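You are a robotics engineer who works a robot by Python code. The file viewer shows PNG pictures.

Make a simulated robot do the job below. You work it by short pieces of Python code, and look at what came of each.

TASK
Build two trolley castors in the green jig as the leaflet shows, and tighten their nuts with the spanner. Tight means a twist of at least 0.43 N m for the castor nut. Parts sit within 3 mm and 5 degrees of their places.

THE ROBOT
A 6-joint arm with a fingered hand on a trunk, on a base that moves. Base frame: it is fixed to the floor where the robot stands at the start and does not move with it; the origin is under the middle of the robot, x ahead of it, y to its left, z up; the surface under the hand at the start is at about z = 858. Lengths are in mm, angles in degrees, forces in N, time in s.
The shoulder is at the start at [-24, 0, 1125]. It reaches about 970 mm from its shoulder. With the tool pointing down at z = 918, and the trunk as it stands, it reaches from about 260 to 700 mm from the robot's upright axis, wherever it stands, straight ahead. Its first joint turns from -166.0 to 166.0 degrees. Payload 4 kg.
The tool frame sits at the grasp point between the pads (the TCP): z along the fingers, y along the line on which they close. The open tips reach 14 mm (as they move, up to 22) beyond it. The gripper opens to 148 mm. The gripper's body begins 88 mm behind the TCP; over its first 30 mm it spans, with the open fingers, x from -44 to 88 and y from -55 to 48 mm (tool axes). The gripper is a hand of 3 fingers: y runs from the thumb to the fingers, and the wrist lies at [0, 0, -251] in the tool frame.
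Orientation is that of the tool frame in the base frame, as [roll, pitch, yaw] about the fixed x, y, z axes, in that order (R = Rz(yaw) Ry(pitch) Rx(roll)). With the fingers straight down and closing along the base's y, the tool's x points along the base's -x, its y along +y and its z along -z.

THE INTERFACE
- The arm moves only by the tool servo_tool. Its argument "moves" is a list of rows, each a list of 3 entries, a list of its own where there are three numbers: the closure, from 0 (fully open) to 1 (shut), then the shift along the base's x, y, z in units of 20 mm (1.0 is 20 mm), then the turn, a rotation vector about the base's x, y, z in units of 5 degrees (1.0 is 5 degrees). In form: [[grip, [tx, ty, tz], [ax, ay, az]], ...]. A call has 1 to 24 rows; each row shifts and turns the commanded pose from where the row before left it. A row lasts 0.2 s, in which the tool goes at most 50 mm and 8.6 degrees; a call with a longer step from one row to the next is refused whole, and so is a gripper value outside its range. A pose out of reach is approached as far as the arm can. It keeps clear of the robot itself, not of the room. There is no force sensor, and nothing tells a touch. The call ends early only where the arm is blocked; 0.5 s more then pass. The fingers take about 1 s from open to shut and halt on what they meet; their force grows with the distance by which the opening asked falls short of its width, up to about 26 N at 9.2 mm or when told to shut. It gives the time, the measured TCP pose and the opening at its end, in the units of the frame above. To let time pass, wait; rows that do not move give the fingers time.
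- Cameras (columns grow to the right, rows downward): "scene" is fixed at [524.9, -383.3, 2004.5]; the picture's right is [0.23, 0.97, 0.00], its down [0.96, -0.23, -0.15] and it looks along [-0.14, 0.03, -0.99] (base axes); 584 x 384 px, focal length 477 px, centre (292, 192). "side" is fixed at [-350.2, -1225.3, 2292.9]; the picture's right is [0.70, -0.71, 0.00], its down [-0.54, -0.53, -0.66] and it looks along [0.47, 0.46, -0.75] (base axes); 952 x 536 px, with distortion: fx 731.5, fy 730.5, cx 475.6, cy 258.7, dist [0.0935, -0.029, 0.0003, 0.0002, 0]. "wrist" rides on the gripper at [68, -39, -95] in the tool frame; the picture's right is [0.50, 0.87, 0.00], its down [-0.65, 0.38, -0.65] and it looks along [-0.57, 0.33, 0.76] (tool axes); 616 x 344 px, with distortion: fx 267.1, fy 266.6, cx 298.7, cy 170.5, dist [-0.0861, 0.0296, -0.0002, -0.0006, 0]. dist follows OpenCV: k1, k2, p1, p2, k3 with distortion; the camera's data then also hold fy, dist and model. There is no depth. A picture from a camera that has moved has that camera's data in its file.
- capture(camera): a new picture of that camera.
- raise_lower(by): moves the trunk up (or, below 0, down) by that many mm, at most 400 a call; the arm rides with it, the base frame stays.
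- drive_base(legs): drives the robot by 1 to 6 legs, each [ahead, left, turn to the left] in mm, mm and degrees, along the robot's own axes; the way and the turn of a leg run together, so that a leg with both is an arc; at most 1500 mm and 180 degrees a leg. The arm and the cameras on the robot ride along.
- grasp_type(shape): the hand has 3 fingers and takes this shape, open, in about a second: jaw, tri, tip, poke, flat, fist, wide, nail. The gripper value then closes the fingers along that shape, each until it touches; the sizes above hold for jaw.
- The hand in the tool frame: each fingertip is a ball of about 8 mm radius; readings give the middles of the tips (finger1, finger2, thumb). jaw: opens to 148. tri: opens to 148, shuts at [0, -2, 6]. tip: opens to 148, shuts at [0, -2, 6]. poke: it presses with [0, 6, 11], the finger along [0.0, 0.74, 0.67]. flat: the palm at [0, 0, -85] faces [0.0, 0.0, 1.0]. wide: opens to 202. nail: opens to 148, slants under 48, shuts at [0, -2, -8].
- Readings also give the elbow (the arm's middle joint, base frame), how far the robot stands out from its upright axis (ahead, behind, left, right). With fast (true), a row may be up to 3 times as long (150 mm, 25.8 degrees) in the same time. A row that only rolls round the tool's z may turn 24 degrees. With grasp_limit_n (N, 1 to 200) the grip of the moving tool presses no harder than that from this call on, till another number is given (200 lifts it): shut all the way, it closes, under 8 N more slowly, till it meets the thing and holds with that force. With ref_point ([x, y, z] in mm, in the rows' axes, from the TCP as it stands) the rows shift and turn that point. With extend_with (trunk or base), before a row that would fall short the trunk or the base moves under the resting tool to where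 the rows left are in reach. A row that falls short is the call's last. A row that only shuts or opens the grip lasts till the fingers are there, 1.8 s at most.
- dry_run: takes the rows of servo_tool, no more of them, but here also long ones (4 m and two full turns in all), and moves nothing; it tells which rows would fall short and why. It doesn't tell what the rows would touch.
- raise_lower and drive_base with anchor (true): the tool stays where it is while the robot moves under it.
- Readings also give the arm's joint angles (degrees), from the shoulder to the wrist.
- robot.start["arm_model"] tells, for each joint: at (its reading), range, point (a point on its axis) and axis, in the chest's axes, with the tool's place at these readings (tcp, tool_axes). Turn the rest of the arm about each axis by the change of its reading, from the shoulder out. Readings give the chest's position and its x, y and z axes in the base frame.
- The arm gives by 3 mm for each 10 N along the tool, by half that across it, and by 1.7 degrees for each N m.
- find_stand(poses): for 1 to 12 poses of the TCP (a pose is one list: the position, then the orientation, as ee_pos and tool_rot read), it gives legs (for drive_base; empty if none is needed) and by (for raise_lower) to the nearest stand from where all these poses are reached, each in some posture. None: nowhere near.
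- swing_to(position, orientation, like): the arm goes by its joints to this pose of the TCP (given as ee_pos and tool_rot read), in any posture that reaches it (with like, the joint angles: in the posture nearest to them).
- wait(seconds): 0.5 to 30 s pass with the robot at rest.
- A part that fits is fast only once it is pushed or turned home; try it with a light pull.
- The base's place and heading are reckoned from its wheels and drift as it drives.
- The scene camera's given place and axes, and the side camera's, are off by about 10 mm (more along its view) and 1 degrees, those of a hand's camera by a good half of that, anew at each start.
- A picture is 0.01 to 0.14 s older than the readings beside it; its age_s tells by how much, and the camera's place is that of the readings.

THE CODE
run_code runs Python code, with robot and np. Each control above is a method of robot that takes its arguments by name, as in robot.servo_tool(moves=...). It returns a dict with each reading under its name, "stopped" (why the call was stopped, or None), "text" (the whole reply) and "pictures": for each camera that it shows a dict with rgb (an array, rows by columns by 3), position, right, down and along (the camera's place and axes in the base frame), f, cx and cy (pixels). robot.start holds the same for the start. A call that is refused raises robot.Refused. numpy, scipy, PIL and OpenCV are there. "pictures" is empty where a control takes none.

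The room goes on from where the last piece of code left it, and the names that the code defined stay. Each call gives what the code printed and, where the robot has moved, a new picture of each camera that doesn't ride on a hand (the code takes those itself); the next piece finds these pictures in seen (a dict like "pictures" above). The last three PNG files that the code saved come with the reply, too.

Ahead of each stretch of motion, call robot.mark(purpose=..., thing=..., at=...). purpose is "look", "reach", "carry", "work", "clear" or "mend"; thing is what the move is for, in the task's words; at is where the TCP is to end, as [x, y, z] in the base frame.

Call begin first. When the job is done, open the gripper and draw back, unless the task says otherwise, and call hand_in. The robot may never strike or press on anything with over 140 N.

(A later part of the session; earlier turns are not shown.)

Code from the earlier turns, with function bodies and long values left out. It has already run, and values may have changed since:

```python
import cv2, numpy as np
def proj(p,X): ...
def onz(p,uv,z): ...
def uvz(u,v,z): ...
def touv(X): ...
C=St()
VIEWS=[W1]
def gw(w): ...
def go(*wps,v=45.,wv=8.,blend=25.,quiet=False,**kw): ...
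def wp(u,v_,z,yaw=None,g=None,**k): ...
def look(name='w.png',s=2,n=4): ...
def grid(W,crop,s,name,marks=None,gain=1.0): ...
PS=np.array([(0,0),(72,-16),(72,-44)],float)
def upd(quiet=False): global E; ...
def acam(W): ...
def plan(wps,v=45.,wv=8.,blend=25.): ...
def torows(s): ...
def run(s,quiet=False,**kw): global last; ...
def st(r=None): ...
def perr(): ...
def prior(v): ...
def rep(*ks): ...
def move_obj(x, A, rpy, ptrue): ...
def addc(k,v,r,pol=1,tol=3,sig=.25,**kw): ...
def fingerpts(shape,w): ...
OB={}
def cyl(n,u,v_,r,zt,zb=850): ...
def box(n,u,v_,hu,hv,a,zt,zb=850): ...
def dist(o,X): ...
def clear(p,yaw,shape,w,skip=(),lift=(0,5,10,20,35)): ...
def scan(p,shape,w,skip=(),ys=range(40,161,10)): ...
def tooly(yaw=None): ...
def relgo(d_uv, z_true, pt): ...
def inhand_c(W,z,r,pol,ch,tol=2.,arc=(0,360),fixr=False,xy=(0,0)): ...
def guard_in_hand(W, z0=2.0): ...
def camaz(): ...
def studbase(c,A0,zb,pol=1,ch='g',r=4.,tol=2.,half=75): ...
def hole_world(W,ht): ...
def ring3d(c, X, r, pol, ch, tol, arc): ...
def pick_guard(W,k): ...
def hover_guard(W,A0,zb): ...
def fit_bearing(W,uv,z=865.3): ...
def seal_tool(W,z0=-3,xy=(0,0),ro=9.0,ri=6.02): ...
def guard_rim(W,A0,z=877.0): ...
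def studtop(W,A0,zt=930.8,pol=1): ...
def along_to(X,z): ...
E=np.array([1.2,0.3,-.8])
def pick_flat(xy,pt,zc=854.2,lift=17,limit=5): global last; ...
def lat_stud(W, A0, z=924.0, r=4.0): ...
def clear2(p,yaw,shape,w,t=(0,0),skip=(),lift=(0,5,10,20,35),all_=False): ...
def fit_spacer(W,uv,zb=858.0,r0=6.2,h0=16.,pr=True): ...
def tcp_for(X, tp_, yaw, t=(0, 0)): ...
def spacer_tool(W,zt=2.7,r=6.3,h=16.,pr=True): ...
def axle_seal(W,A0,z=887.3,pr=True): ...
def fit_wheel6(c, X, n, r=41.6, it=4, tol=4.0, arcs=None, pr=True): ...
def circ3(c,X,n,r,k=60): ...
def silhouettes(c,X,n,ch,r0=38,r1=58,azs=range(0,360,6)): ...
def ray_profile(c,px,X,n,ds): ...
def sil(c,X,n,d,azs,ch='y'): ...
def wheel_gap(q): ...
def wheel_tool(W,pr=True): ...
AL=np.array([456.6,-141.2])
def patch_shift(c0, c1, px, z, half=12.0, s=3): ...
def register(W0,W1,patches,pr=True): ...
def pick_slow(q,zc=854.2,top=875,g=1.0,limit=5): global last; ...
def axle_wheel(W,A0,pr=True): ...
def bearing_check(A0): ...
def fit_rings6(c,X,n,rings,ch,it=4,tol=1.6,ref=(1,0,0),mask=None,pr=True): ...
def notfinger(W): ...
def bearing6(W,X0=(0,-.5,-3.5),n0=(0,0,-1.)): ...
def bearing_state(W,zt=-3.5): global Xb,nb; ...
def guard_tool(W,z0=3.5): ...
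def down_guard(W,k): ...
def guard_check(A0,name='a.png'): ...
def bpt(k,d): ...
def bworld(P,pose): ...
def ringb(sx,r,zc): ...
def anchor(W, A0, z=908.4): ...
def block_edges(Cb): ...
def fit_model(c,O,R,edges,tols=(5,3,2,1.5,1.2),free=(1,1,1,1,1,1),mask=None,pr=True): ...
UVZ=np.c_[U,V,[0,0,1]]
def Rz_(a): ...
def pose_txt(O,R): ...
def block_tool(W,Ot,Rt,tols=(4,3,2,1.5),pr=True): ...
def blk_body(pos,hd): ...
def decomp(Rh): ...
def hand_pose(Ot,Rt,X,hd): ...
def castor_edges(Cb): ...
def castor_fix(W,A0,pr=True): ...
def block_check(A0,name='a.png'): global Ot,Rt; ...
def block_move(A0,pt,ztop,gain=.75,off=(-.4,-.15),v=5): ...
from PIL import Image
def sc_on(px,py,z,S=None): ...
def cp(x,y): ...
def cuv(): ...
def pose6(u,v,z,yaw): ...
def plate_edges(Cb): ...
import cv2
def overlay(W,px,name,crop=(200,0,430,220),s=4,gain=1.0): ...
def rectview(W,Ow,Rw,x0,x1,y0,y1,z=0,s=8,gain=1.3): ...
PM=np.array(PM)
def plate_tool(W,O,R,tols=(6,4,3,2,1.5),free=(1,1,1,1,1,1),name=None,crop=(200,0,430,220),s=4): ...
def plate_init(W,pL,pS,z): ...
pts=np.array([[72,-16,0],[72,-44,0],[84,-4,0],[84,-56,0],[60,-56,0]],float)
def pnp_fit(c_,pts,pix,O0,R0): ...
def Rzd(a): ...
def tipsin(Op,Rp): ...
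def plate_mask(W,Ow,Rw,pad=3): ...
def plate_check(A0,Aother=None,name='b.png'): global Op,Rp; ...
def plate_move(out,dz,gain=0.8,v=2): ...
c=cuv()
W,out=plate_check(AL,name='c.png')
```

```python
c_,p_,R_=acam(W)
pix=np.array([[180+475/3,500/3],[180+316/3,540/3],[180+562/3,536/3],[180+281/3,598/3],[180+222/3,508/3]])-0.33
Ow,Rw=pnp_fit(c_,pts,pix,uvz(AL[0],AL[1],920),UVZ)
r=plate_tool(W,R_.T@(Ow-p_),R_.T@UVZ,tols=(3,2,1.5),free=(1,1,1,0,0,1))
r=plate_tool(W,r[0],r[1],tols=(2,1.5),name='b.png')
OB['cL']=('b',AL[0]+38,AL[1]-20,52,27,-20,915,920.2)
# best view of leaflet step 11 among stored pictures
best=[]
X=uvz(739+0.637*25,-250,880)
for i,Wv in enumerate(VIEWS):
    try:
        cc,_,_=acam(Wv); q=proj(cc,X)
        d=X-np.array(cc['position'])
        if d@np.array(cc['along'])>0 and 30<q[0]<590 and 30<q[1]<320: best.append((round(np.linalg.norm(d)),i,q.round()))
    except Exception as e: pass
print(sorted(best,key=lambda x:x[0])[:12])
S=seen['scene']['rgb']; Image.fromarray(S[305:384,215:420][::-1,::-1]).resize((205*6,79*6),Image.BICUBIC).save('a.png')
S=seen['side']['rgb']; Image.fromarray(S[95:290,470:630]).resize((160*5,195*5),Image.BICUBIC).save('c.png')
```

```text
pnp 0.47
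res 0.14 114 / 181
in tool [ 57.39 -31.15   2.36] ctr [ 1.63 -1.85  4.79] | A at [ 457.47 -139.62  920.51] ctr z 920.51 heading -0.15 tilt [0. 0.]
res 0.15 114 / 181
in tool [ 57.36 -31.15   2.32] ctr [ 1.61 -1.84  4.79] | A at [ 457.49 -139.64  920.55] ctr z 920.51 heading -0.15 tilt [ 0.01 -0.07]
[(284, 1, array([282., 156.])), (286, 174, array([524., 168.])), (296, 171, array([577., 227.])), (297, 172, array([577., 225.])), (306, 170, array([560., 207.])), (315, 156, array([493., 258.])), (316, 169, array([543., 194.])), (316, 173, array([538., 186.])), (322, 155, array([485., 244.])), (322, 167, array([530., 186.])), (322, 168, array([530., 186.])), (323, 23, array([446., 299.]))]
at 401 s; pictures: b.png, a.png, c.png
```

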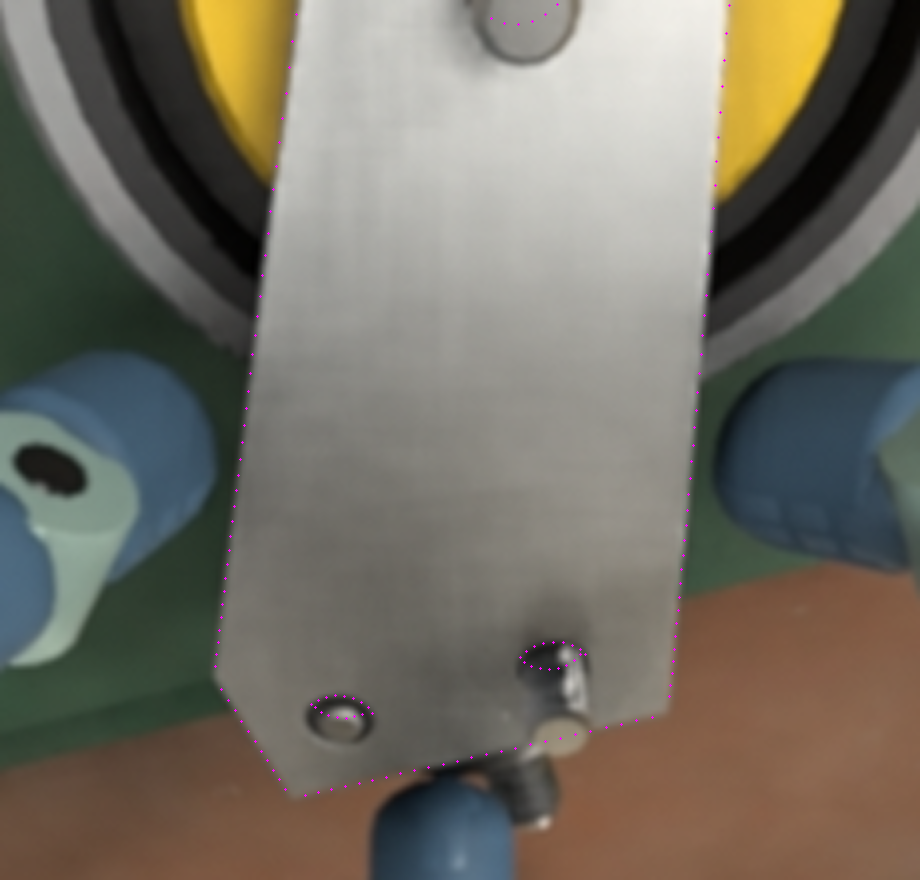

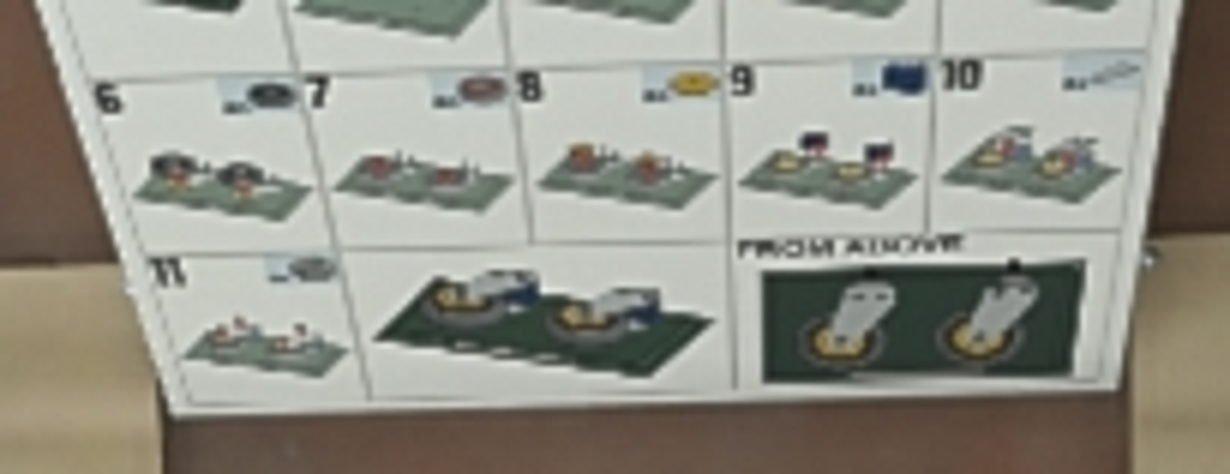

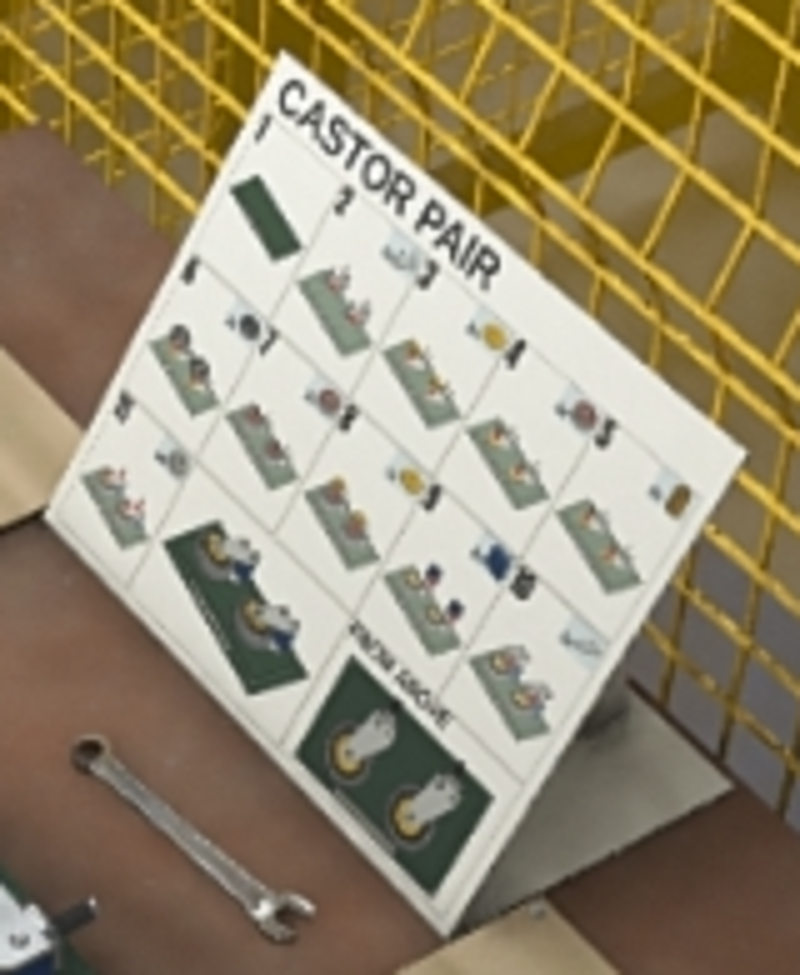

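```python
OB['barL1']=('b',682,189.5,4,14.5,0,850,873); OB['barL2']=('b',725,169,4,22.5,0,850,873)
OB['peg3']=('c',485,78.6,5.5,850,873); OB['pin3']=('c',485,78.6,3,850,879)
print(scan((457.3,82.9,857),'nail',24,skip=('nL2',),ys=range(100,280,10)))
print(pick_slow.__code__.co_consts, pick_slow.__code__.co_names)
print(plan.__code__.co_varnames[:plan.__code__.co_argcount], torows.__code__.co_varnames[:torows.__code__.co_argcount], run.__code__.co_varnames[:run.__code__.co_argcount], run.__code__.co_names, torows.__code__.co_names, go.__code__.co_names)
```

```text
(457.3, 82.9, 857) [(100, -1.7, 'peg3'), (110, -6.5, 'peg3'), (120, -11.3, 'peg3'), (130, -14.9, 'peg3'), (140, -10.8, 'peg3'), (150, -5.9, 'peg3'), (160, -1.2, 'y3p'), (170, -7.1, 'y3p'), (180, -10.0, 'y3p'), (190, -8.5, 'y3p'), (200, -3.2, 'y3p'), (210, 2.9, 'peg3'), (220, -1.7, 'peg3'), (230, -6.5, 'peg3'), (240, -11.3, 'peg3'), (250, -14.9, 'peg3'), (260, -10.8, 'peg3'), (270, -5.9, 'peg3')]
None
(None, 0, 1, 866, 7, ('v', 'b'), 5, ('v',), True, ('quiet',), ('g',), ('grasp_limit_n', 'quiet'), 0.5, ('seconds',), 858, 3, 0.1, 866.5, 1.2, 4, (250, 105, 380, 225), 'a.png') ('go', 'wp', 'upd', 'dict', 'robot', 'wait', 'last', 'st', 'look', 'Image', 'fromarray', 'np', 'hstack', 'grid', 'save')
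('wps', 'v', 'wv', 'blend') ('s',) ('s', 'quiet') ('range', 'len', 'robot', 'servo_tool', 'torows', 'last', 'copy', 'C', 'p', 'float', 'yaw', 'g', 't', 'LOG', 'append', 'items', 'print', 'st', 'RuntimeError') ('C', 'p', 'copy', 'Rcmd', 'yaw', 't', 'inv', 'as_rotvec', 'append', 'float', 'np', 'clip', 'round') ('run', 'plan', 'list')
at 401 s; pictures: none, as the robot has not moved
```

```python
c=cuv()
go(wp(c[0],c[1],962,C.yaw,gw(66),t=(0,0)),v=14)
last=robot.grasp_type(shape='nail'); C.g=0
robot.mark(purpose="reach",thing="nut",at=list(uvz(457.3,82.9,857)))
go(wp(475,20,958,185,gw(40),b=40),wp(456,85,915,211,gw(26),b=15),wp(456,85,888,211,gw(24),v=12),v=30,wv=12)
last=robot.wait(seconds=0.5); upd(); st()
W=look('a.png'); c_,p_,R_=acam(W)
print(proj(c_,uvz(457.3,82.9,864.5)))
grid(W,(265,80,365,170),9,'b.png')
```

```text
t401.7 uvz [ 516.3 -163.9  960.6] err [ 1.5 -2.  -1.4] yaw 118.1 rerr [-0.44 -0.1  -0.48] w 65.2 J6 -29.2 tips [[35.3, 20.1, 6.6], [-34.8, 20.0, 6.1], [0.0, -40.8, 5.4]]
Traceback (most recent call last):
  File "code237", line 5, in <module>
    go(wp(475,20,958,185,gw(40),b=40),wp(456,85,915,211,gw(26),b=15),wp(456,85,888,211,gw(24),v=12),v=30,wv=12)
    ~~^^^^^^^^^^^^^^^^^^^^^^^^^^^^^^^^^^^^^^^^^^^^^^^^^^^^^^^^^^^^^^^^^^^^^^^^^^^^^^^^^^^^^^^^^^^^^^^^^^^^^^^^^
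  File "code7", line 55, in go
    def go(*wps,v=45.,wv=8.,blend=25.,quiet=False,**kw): return run(plan(list(wps),v,wv,blend),quiet,**kw)
                                                                ~~~^^^^^^^^^^^^^^^^^^^^^^^^^^^^^^^^^^^^^^^
  File "code44", line 39, in run
    r=robot.servo_tool(moves=torows(ss),**kw);last=r
Refused: row 1 steps farther than a row can; nothing moved
at 403 s; pictures: scene, side
```

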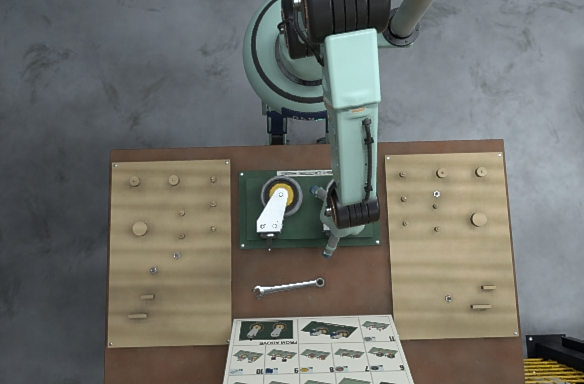

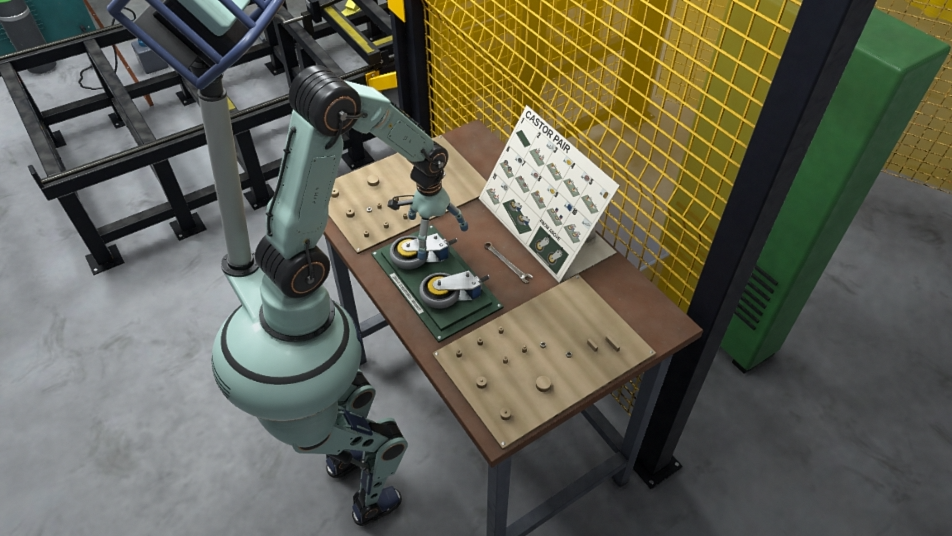

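```python
go(wp(475,20,958,185,gw(40),b=40),wp(456,85,915,211,gw(26),b=15),wp(456,85,888,211,gw(24),v=12),v=30,wv=8)
last=robot.wait(seconds=0.5); upd(); st()
W=look('a.png'); c_,p_,R_=acam(W)
print(proj(c_,uvz(457.3,82.9,864.5)))
grid(W,(265,80,365,170),9,'b.png')
```

```text
t405.9 uvz [456.5  81.2 884.2] err [ 0.5 -3.8 -3.8] yaw 211.0 rerr [ 0.14 -0.01 -0.3 ] w 22.7 J6 -78.9 tips [[13.5, 6.8, -11.1], [-13.6, 7.5, -10.6], [-0.2, -17.3, -10.0]]
true [457.5   81.53 883.93] E [ 1.5  -3.47 -4.07] cam-ee [ 1.7  0.9 -0.9] rot [ 0.23 -0.13 -0.36]
t406.4 uvz [456.7  81.1 884.4] err [ 0.7 -3.9 -3.6] yaw 211.0 rerr [ 0.14 -0.01 -0.3 ] w 23.5 J6 -78.9 tips [[17.2, 10.1, -8.5], [-17.5, 10.5, -8.2], [-0.4, -19.5, -7.8]]
view 207
[314.52170636 138.62676468]
at 406 s; pictures: scene, side, a.png, b.png
```

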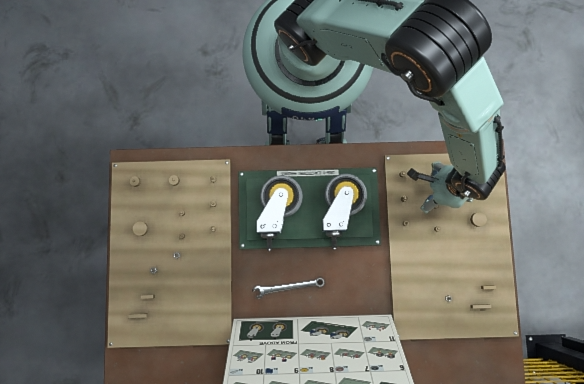

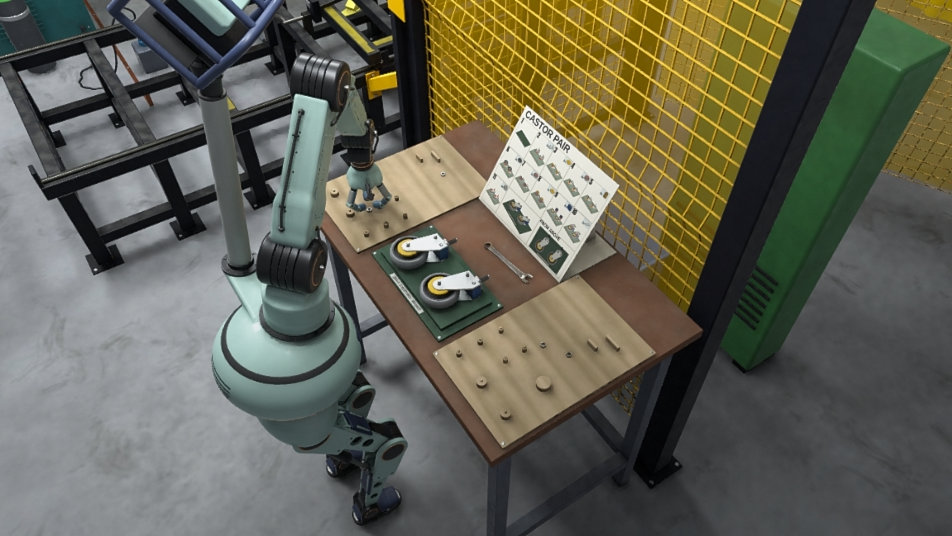

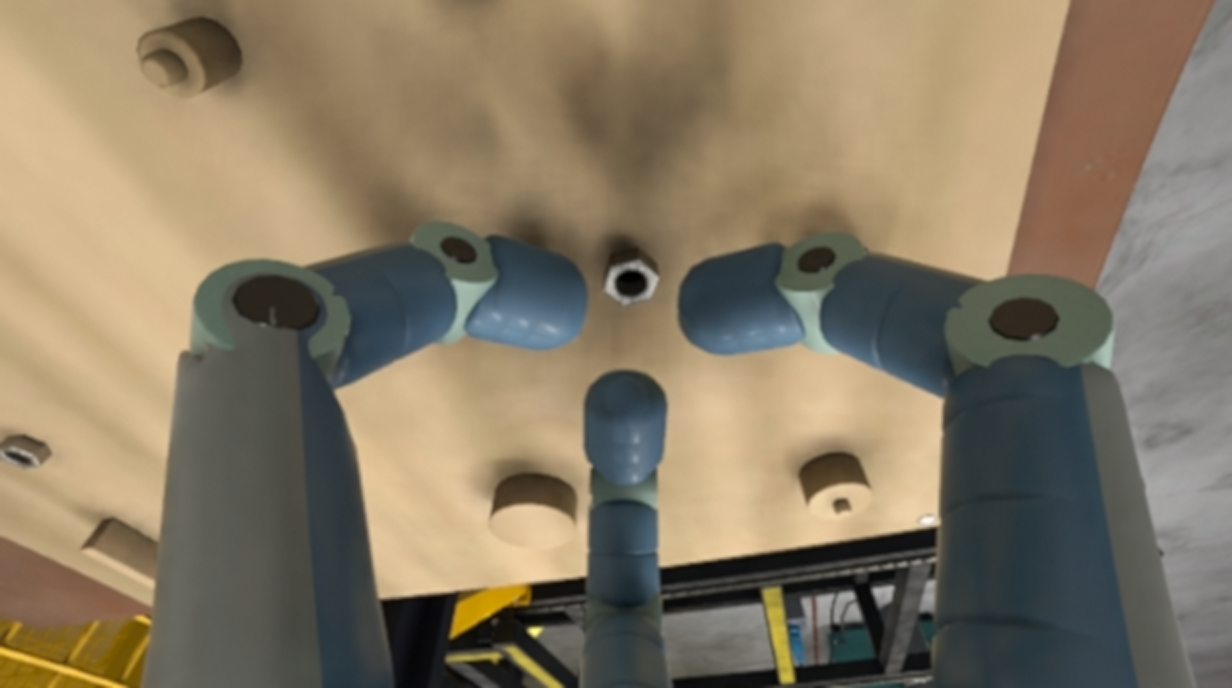

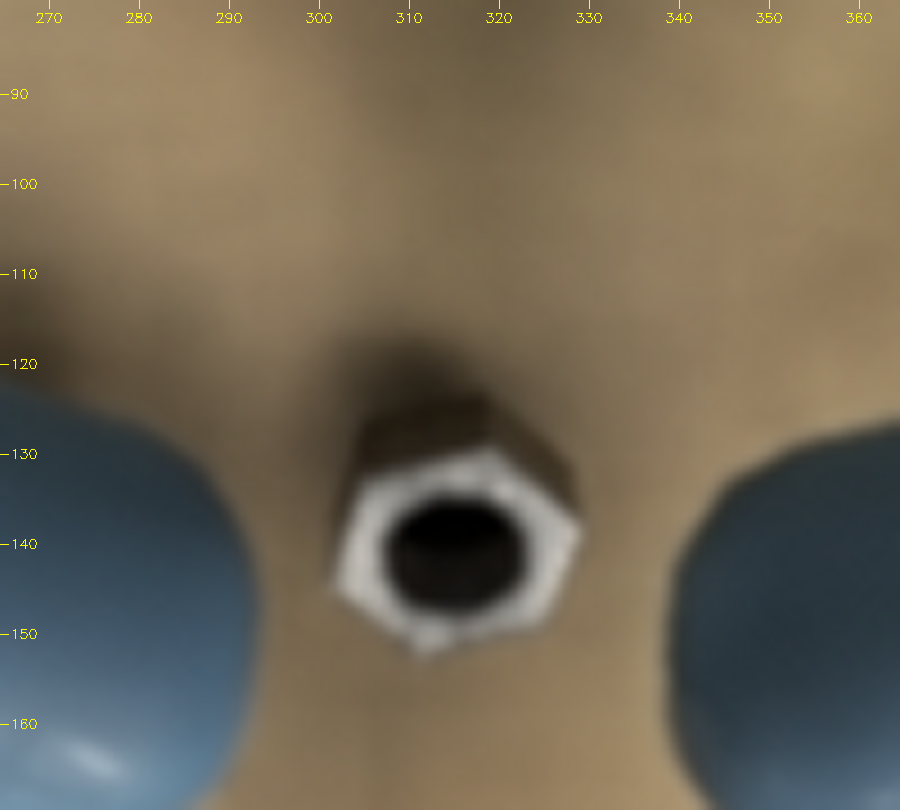

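```python
V6=np.array([(319.5,129.5),(329.5,138.5),(325,149),(311,152.5),(301.5,145),(305,133)])
Q=np.array([touv(onz(c_,q,864.5))[:2] for q in V6]); m=Q.mean(0); print(m,np.linalg.norm(Q-m,axis=1).round(2),(np.degrees(np.arctan2(*(Q-m).T[::-1]))%60).round(1))
for q in ((307.2,141),(323.2,141),(315.2,134.5),(315,147.7)): print((touv(onz(c_,q,864.5))[:2]-m).round(2))
NAF=13.0; NH=6.5; NR=4.2
def nut_edges(Cb,hole=True):
    P=[];T=[]
    for k in range(6):
        a=np.radians(60*k); n=np.array([np.cos(a),np.sin(a)]); t=np.array([-n[1],n[0]])
        for s in np.linspace(-2.8,2.8,7):
            P.append([*(n*NAF/2+t*s),0]); T.append([*t,0])
    if hole:
        for a in np.radians(np.arange(0,360,12)):
            d=np.array([np.cos(a),np.sin(a)]); P.append([*(NR*d),0]); T.append([-d[1],d[0],0])
    return np.array(P),np.array(T)
h0=np.degrees(np.angle(np.mean(np.exp(6j*np.arctan2(*(Q-m).T[::-1])))))/6+30
print(h0)
r=fit_model(c_,uvz(*m,864.5),UVZ@Rzd(h0),nut_edges,(2.5,1.5,1.2),(1,1,0,0,0,1)); Ru=UVZ.T@r[1]; print(touv(r[0]),np.degrees(np.arctan2(Ru[1,0],Ru[0,0]))%60)
overlay(W,proj(c_,r[0]+nut_edges(None)[0]@r[1].T),'b.png',(285,110,345,165),14)
print('finger az mod 60',(C.yaw-18.25)%60)
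```

```text
[457.39523676  84.70895173] [7.52 7.47 7.19 7.48 7.45 7.42] [58.9 58.   1.1 57.8  1.3 59.2]
[ 3.9  -1.44]
[-4.01  0.88]
[-1.07 -4.16]
[1.14 3.85]
29.39304270652321
res 0.14 64 / 72
[457.42473793  84.62920568 864.5       ] 31.466466559541644
finger az mod 60 12.75
at 406 s; pictures: b.png
```

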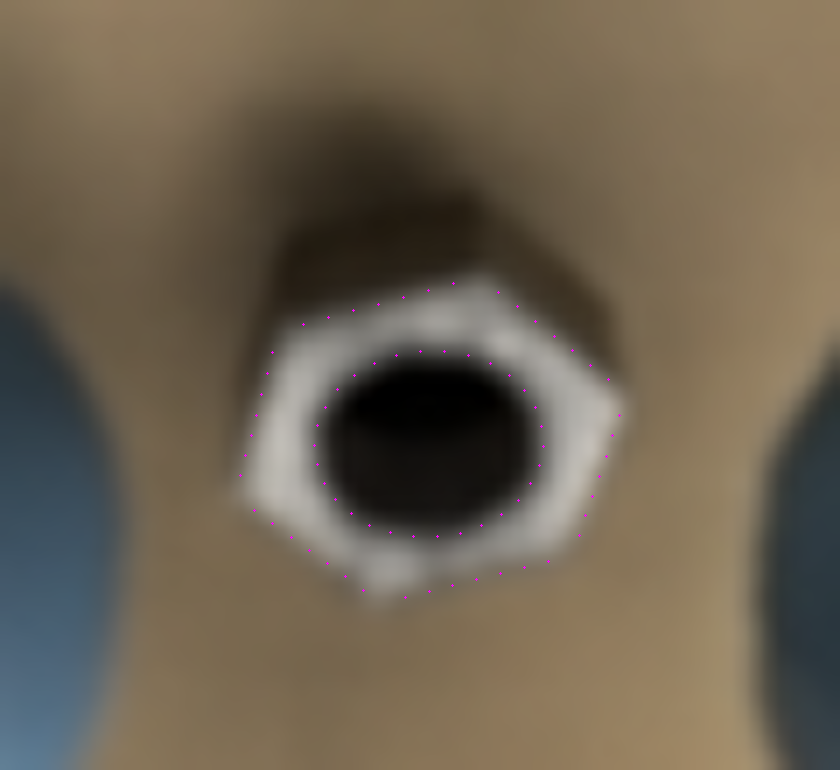

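```python
print(touv(onz(c_,(81,33.5),878.5)),touv(onz(c_,(421,253.5),878.5)))
for y in (211,214,217): print(y,clear2((457.3,82.9,857),y,'nail',23,skip=('nL2',)))
def nut_tool(W,O,R,tols=(3,2,1.5,1.2),free=(1,1,1,0,0,1),name=None,s=12):
    c_,p_,R_=acam(W)
    r=fit_model(c_,p_+R_@O,R_@R,nut_edges,tols,free)
    Ow,Rw=r[0],r[1]; Ru=UVZ.T@Rw
    O2,R2=R_.T@(Ow-p_),R_.T@Rw
    hd=np.degrees(np.arctan2(Ru[1,0],Ru[0,0]))
    print('nut in tool',O2.round(2),'| at',touv(Ow).round(2),'flat az %.1f'%(hd%60),'finger-flat %.1f'%((C.yaw-18.25-hd+30)%60-30),'tilt',np.degrees(Ru[:2,2]).round(1))
    if name:
        q=proj(c_,Ow); x,y=int(q[0]),int(q[1])
        overlay(W,proj(c_,Ow+nut_edges(None)[0]@Rw.T),name,(x-40,y-40,x+40,y+32),s)
    return O2,R2,Ow,Rw
Nw,NRw=r[0],r[1]
q=np.array([457.4,84.6])-E[:2]
go(wp(q[0],q[1],876,214,gw(23),b=3),wp(q[0],q[1],866,214,gw(23),v=5),v=7)
last=robot.wait(seconds=0.5); upd()
W=look(None); c_,p_,R_=acam(W)
On,Rn,Nw,NRw=nut_tool(W,R_.T@(Nw-p_),R_.T@NRw,tols=(5,3,2,1.5),free=(1,1,0,0,0,1),name='b.png')
```

```text
[523.35814895   5.13725522 878.5       ] [408.08263127 187.9450493  878.5       ]
211 (2.4, 'peg3')
214 (1.0, 'peg3')
217 (-0.4, 'peg3')
t407.7 uvz [457.8  85.7 863.6] err [ 1.9 -2.3 -2.4] yaw 214.0 rerr [ 0.14  0.   -0.6 ] w 23.6 J6 -80.4 tips [[17.2, 10.1, -8.5], [-17.5, 10.5, -8.2], [-0.4, -19.8, -7.8]]
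true [457.66  85.41 863.31] E [ 1.76 -2.66 -2.69] cam-ee [-0.2 -0.6 -0.4] rot [ 0.01 -0.03 -0.63]
view 208
res 0.08 72 / 72
nut in tool [ 1.08 -0.8  -1.19] | at [457.46  84.08 864.5 ] flat az 29.2 finger-flat -13.5 tilt [-0.  0.]
at 408 s; pictures: scene, side, b.png
```

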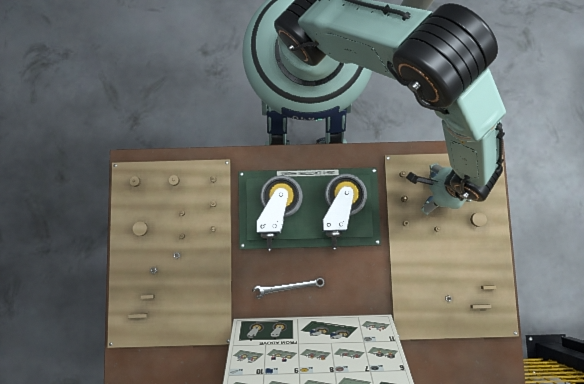

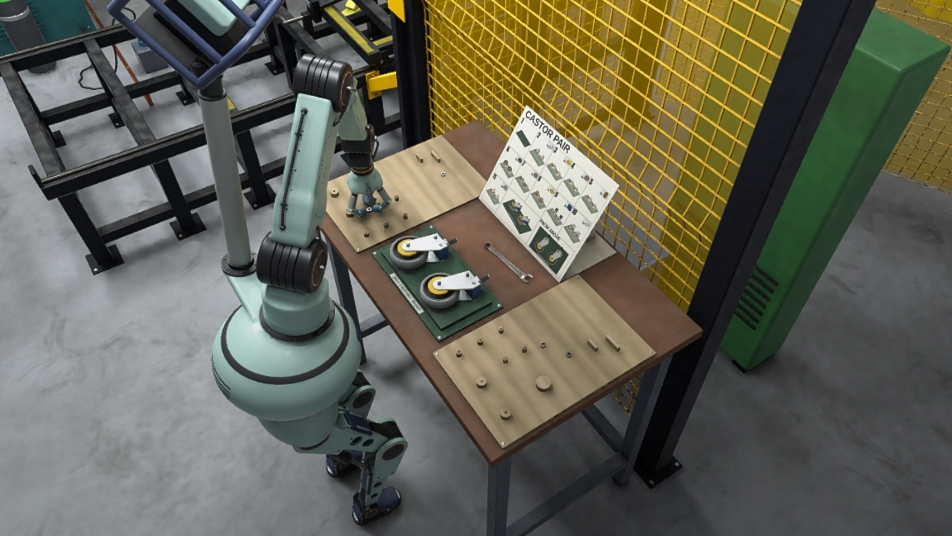

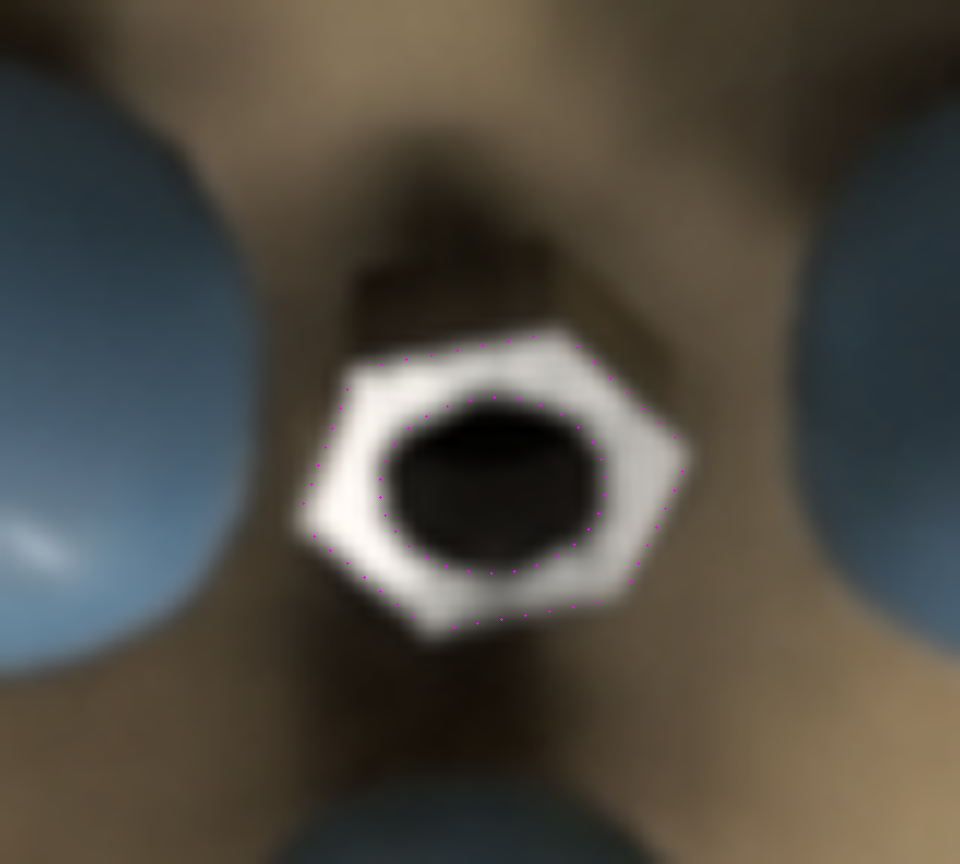

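```python
def nut_pick(dq,zc):
    c=cuv(); u,v=c[0]+dq[0],c[1]+dq[1]
    go(wp(u,v,c[2]-2,C.yaw,C.g,b=0.5,v=2),wp(u,v,zc,C.yaw,C.g,v=3),v=3)
    go(dict(g=1.0),grasp_limit_n=5)
    global last
    last=robot.wait(seconds=0.5); st()
    go(wp(u,v,zc+3.5,C.yaw,1.0,v=3,b=0.1),wp(u,v,zc+11,C.yaw,1.0,v=1.3,b=0.1),wp(u,v,zc+22,C.yaw,1.0,v=4),v=3)
d=touv(Nw)-touv(p_)
nut_pick(d[:2]*0.8,857.3)
W=look(None); c_,p_,R_=acam(W)
grid(W,(265,110,365,200),9,'b.png')
```

```text
t409.4 uvz [457.8  82.7 856.8] err [ 2.  -4.4 -0.5] yaw 214.0 rerr [ 0.21 -0.07 -0.6 ] w 24.5 J6 -80.3 tips [[16.5, 10.2, -9.7], [-17.0, 9.8, -9.5], [0.3, -20.0, -9.5]]
t410.1 uvz [458.1  82.7 856.8] err [ 2.3 -4.3 -0.5] yaw 214.0 rerr [ 0.28 -0.14 -0.6 ] w 12.7 J6 -80.3 tips [[12.5, 7.2, -8.4], [-11.7, 6.2, -9.1], [-0.3, -13.2, -9.1]]
t410.6 uvz [458.3  83.6 855.5] err [ 2.5 -3.4 -1.8] yaw 214.0 rerr [ 0.21 -0.07 -0.6 ] w 13.3 J6 -80.2 tips [[10.9, 6.4, -9.6], [-10.5, 6.8, -10.2], [0.5, -12.6, -10.0]]
t412.9 uvz [457.4  84.1 877.4] err [ 1.6 -2.9 -1.9] yaw 214.0 rerr [ 0.21 -0.07 -0.6 ] w 9.2 J6 -81.1 tips [[9.7, 5.9, -8.3], [-10.6, 4.7, -9.1], [0.0, -11.3, -9.4]]
view 209
at 413 s; pictures: scene, side, b.png
```

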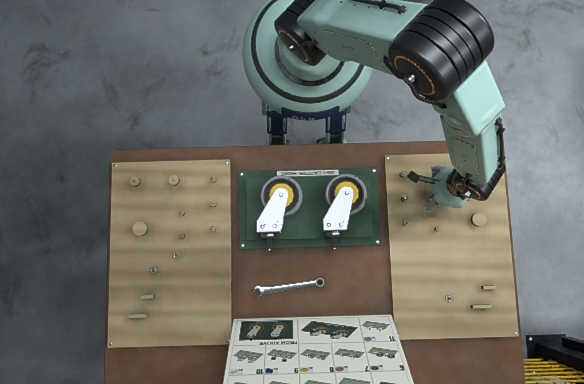

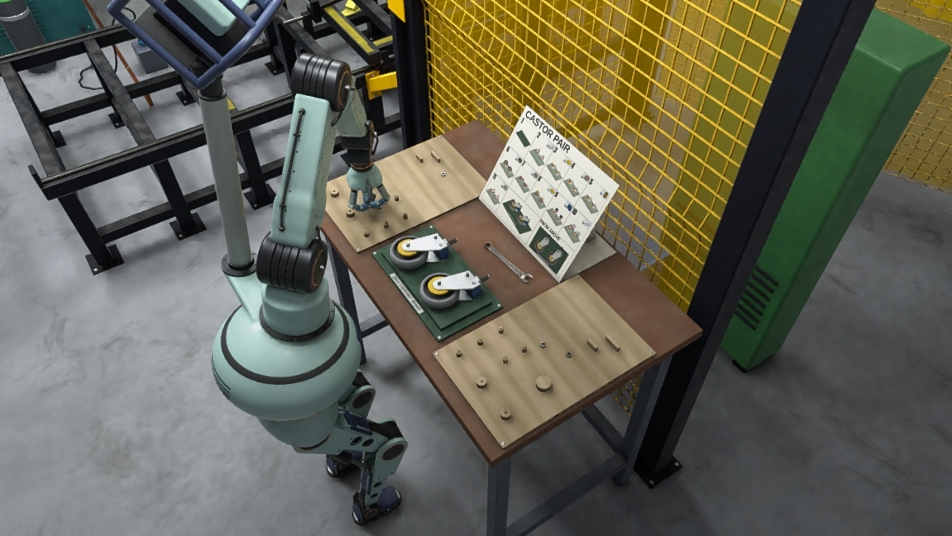

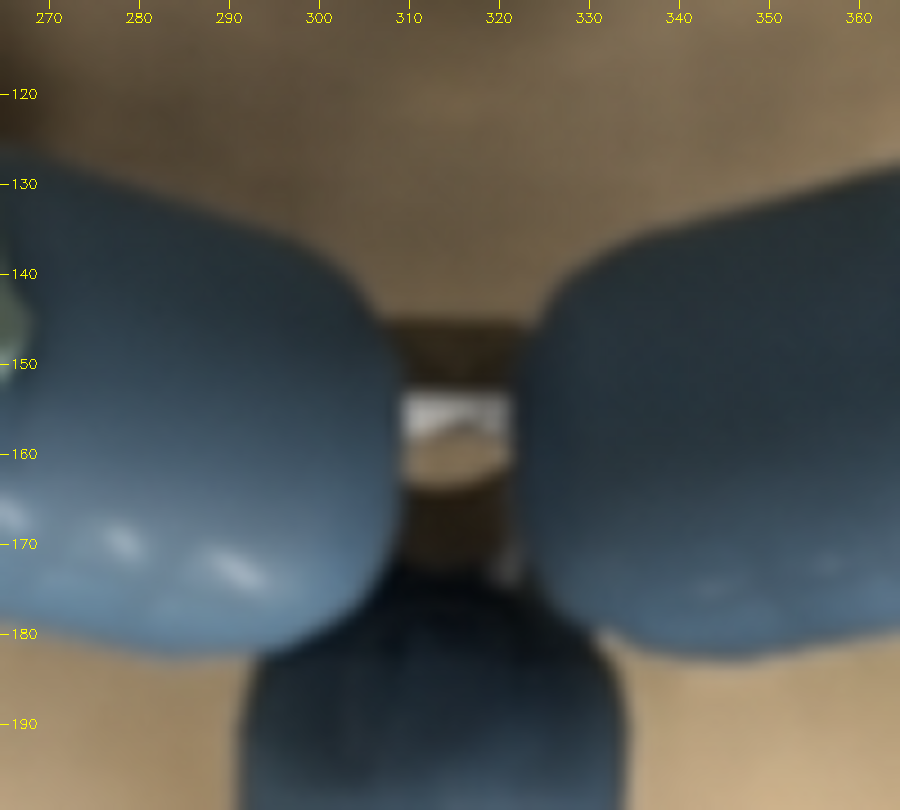

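```python
ca=np.array([np.cos(np.radians(-30)),np.sin(np.radians(-30)),0])
def tpx(X): return proj(c_,p_+R_@np.array(X,float))
for z0 in (-9,-7,-5,-4,-3,-2):
    print(z0,[round(float(tpx(ca*r+[0,0,z0+dz])[1]),1) for r,dz in ((6.5,6.5),(6.5,0),(4.2,0),(-4.2,6.5),(-4.2,0),(-6.5,0))],tpx([0,0,z0]).round(1))
print(W['rgb'][138:180,313:317].mean(1).round().astype(int)[:,0].tolist())
S=seen['side']['rgb']; Image.fromarray(S[175:235,335:405]).resize((70*12,60*12),Image.BICUBIC).save('c.png')
```

```text
-9 [152.7, 162.3, 166.5, 171.3, 181.1, 184.9] [315.4 174. ]
-7 [149.9, 159.3, 163.5, 168.5, 178.0, 181.8] [315.2 170.9]
-5 [147.2, 156.3, 160.5, 165.7, 175.0, 178.8] [315.  167.9]
-4 [145.9, 154.9, 159.1, 164.3, 173.5, 177.3] [315.  166.5]
-3 [144.6, 153.4, 157.6, 163.0, 172.1, 175.8] [314.9 165. ]
-2 [143.3, 152.0, 156.2, 161.7, 170.6, 174.4] [314.8 163.6]
[101, 103, 104, 106, 107, 106, 99, 77, 54, 48, 48, 46, 44, 41, 44, 75, 120, 146, 142, 120, 112, 118, 123, 125, 119, 97, 62, 39, 35, 34, 34, 34, 34, 32, 28, 19, 10, 6, 9, 12, 11, 11]
at 413 s; pictures: c.png
```

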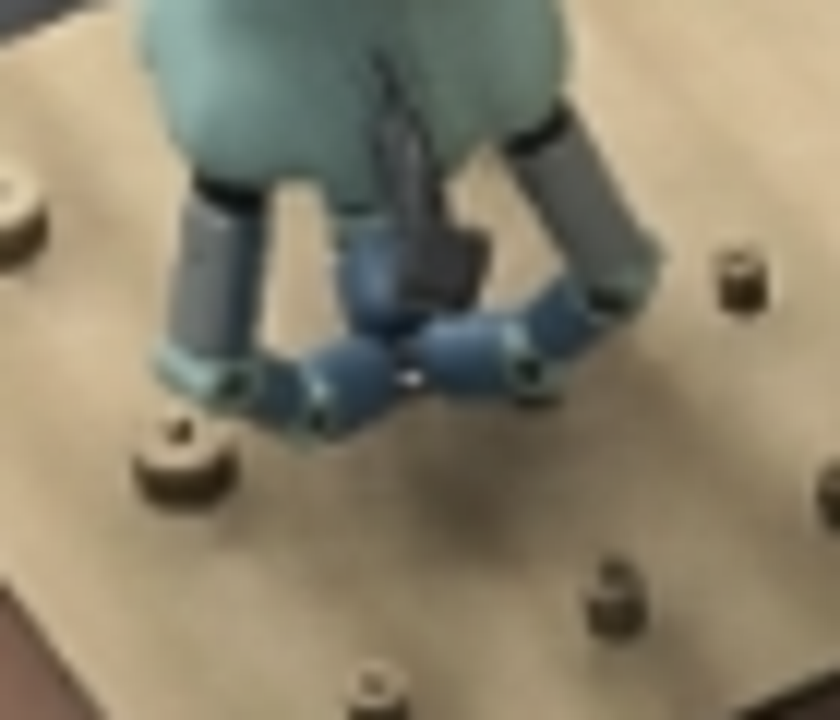

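```python
OB.pop('nL2',None)
On=np.array([-0.3,-0.45,-3.0])
c=cuv()
robot.mark(purpose="carry",thing="nut",at=list(uvz(AL[0],AL[1],934)))
go(wp(c[0],c[1]-2,900,C.yaw,1.0,v=10,b=10),wp(457,0,960,232,1.0,v=25,b=30),wp(AL[0]-1.5,AL[1]+10,960,256,1.0,v=25,b=8),wp(AL[0]-1.5,AL[1]+1.2,953,258,1.0,v=6),v=25,wv=8)
last=robot.wait(seconds=0.5); upd(); st()
W=look('a.png'); c_,p_,R_=acam(W)
grid(W,(265,100,365,190),9,'b.png')
```

```text
t415.9 uvz [ 458.1 -143.9  949.7] err [ 3.  -3.9 -3.3] yaw 258.0 rerr [ 0.2 -0.1 -0. ] w 9.3 J6 -164.0 tips [[9.1, 4.5, -9.3], [-10.6, 4.7, -9.1], [0.0, -11.3, -9.4]]
true [ 457.7  -142.48  949.75] E [ 2.6  -2.48 -3.25] cam-ee [-0.6  2.7  0.1] rot [ 0.1  -0.04 -0.15]
t416.4 uvz [ 458.  -143.8  949.7] err [ 2.9 -3.8 -3.3] yaw 258.0 rerr [ 0.2  0.1 -0.2] w 9.3 J6 -163.7 tips [[9.1, 4.5, -9.3], [-10.6, 4.7, -9.1], [0.0, -11.3, -9.4]]
view 210
at 416 s; pictures: scene, side, a.png, b.png
```

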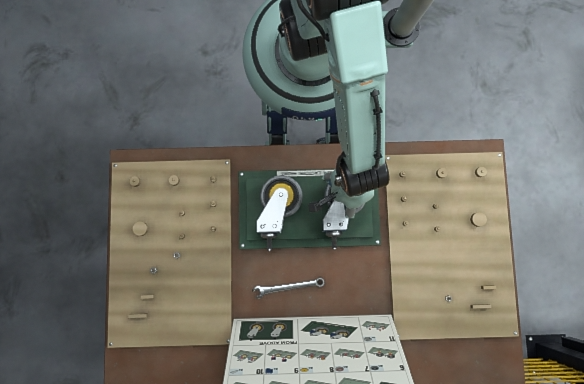

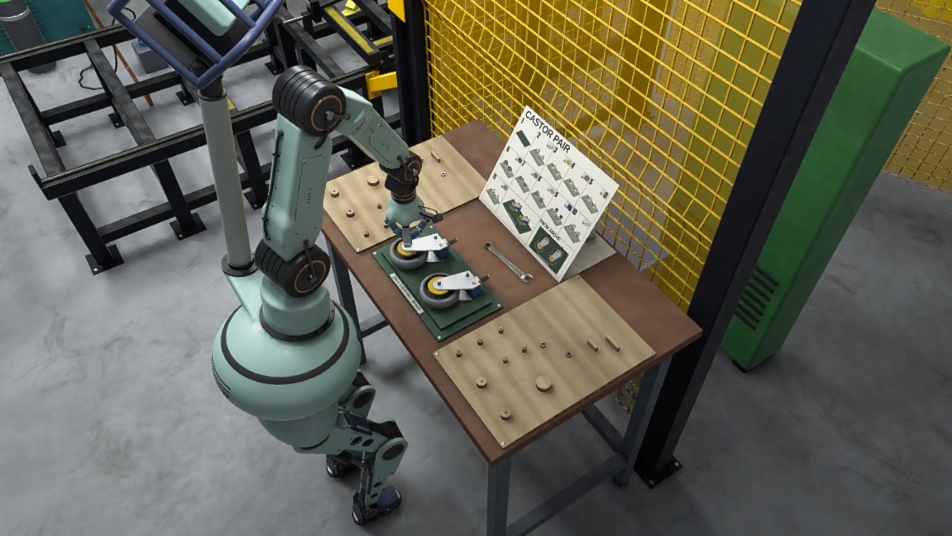

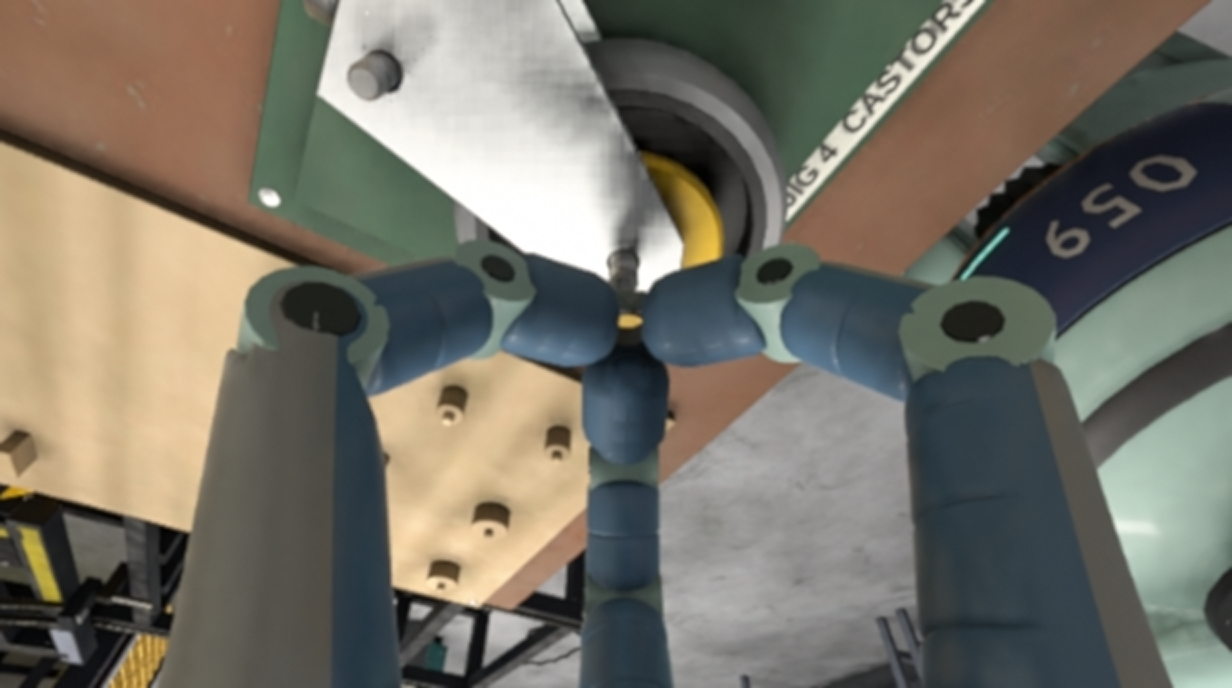

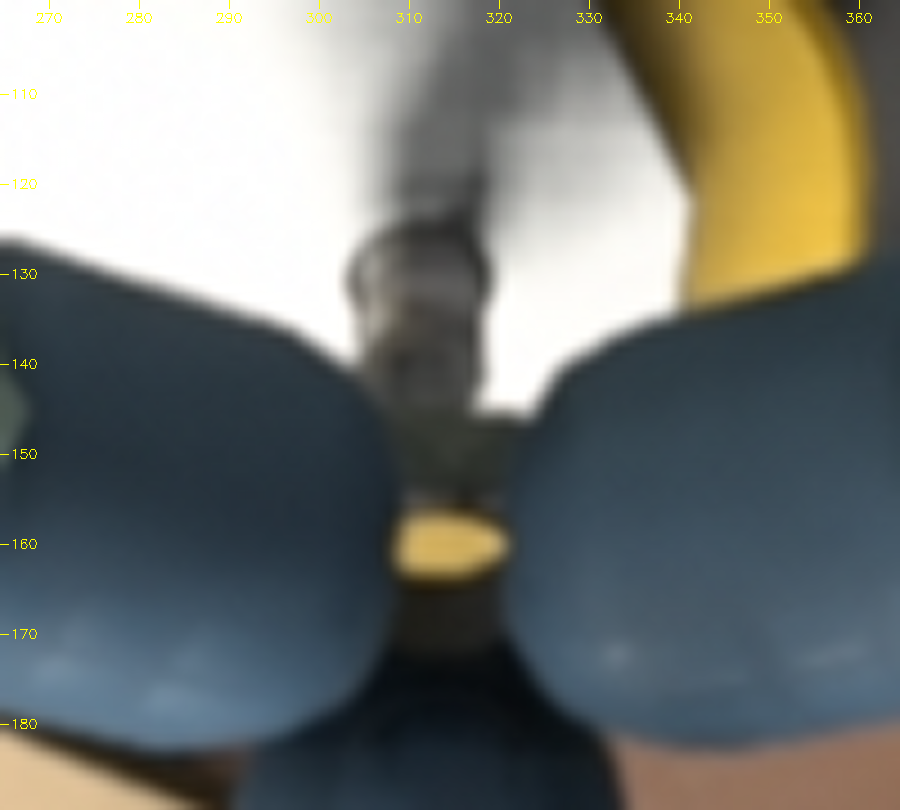

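```python
def top_edges(Cb):
    P,T=plate_edges(Cb)
    keep=np.array([min(np.linalg.norm(p[:2]-h) for h in PS)>6 for p in P]); P=list(P[keep]); T=list(T[keep])
    for h in PS[:2]:
        v=(Cb[:2]-h)/np.linalg.norm(Cb[:2]-h)
        for a in np.radians(np.arange(0,360,15)):
            d=np.array([np.cos(a),np.sin(a)])
            if d@v>0.1: P.append([*(h+4.5*d),0]); T.append([-d[1],d[0],0])
    for a in np.radians(np.arange(0,360,4)):
        d=np.array([np.cos(a),np.sin(a)])
        for r_,z in ((41.6,-11.8),(27.62,-9.9)):
            q=np.r_[r_*d,z]; s=(0-z)/(Cb[2]-z); x=q[:2]+(Cb[:2]-q[:2])*s
            s2=(-5-z)/(Cb[2]-z); x2=q[:2]+(Cb[:2]-q[:2])*s2
            if r_<30 and d@(Cb[:2]-q[:2])/np.linalg.norm(Cb[:2]-q[:2])<0.3: continue
            if max(cv2.pointPolygonTest(PM.astype(np.float32),(float(w[0]),float(w[1])),True) for w in (x,x2))<-2: P.append(q); T.append([-d[1],d[0],0])
    return np.array(P),np.array(T)
def top_fix(W,A0,name=None,tols=(5,3,2,1.5),free=(1,1,1,0,0,1),extra=None,crop=(130,0,450,200),s=3):
    c_,p_,R_=acam(W)
    r=fit_model(c_,uvz(A0[0],A0[1],920.2),UVZ,top_edges,tols,free,mask=notfinger(W))
    Ow,Rw=r[0],r[1]; Ru=UVZ.T@Rw
    print('plate off',(touv(Ow)-np.r_[A0[0],A0[1],920.2]).round(2),'hd %.2f'%np.degrees(np.arctan2(Ru[1,0],Ru[0,0])))
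    if name:
        m=[proj(c_,Ow+top_edges(Rw.T@(np.array(c_['position'])-Ow))[0]@Rw.T)]
        a=np.radians(np.arange(0,360,30))
        m.append(proj(c_,Ow+np.array([[h[0]+r_*np.cos(x),h[1]+r_*np.sin(x),z] for h in PS[:2] for x in a for r_,z in ((3.1,10.5),)])@Rw.T))
        overlay(W,m,name,crop,s)
    return Ow,Rw
Ow,Rw=top_fix(W,AL,'b.png',crop=(140,0,400,180),s=4)
print('nut-stud',(touv(p_+R_@(On+[0,0,6.5]))-touv(Ow+Rw@np.array([0,0,10.5]))).round(2), proj(c_,p_+R_@(On+[0,0,3.25])))
```

```text
res 0.39 87 / 233
plate off [ 0.02  2.14 -1.32] hd 0.86
nut-stud [ 1.53 -3.12 16.87] [313.4553101  160.46279546]
at 416 s; pictures: b.png
```

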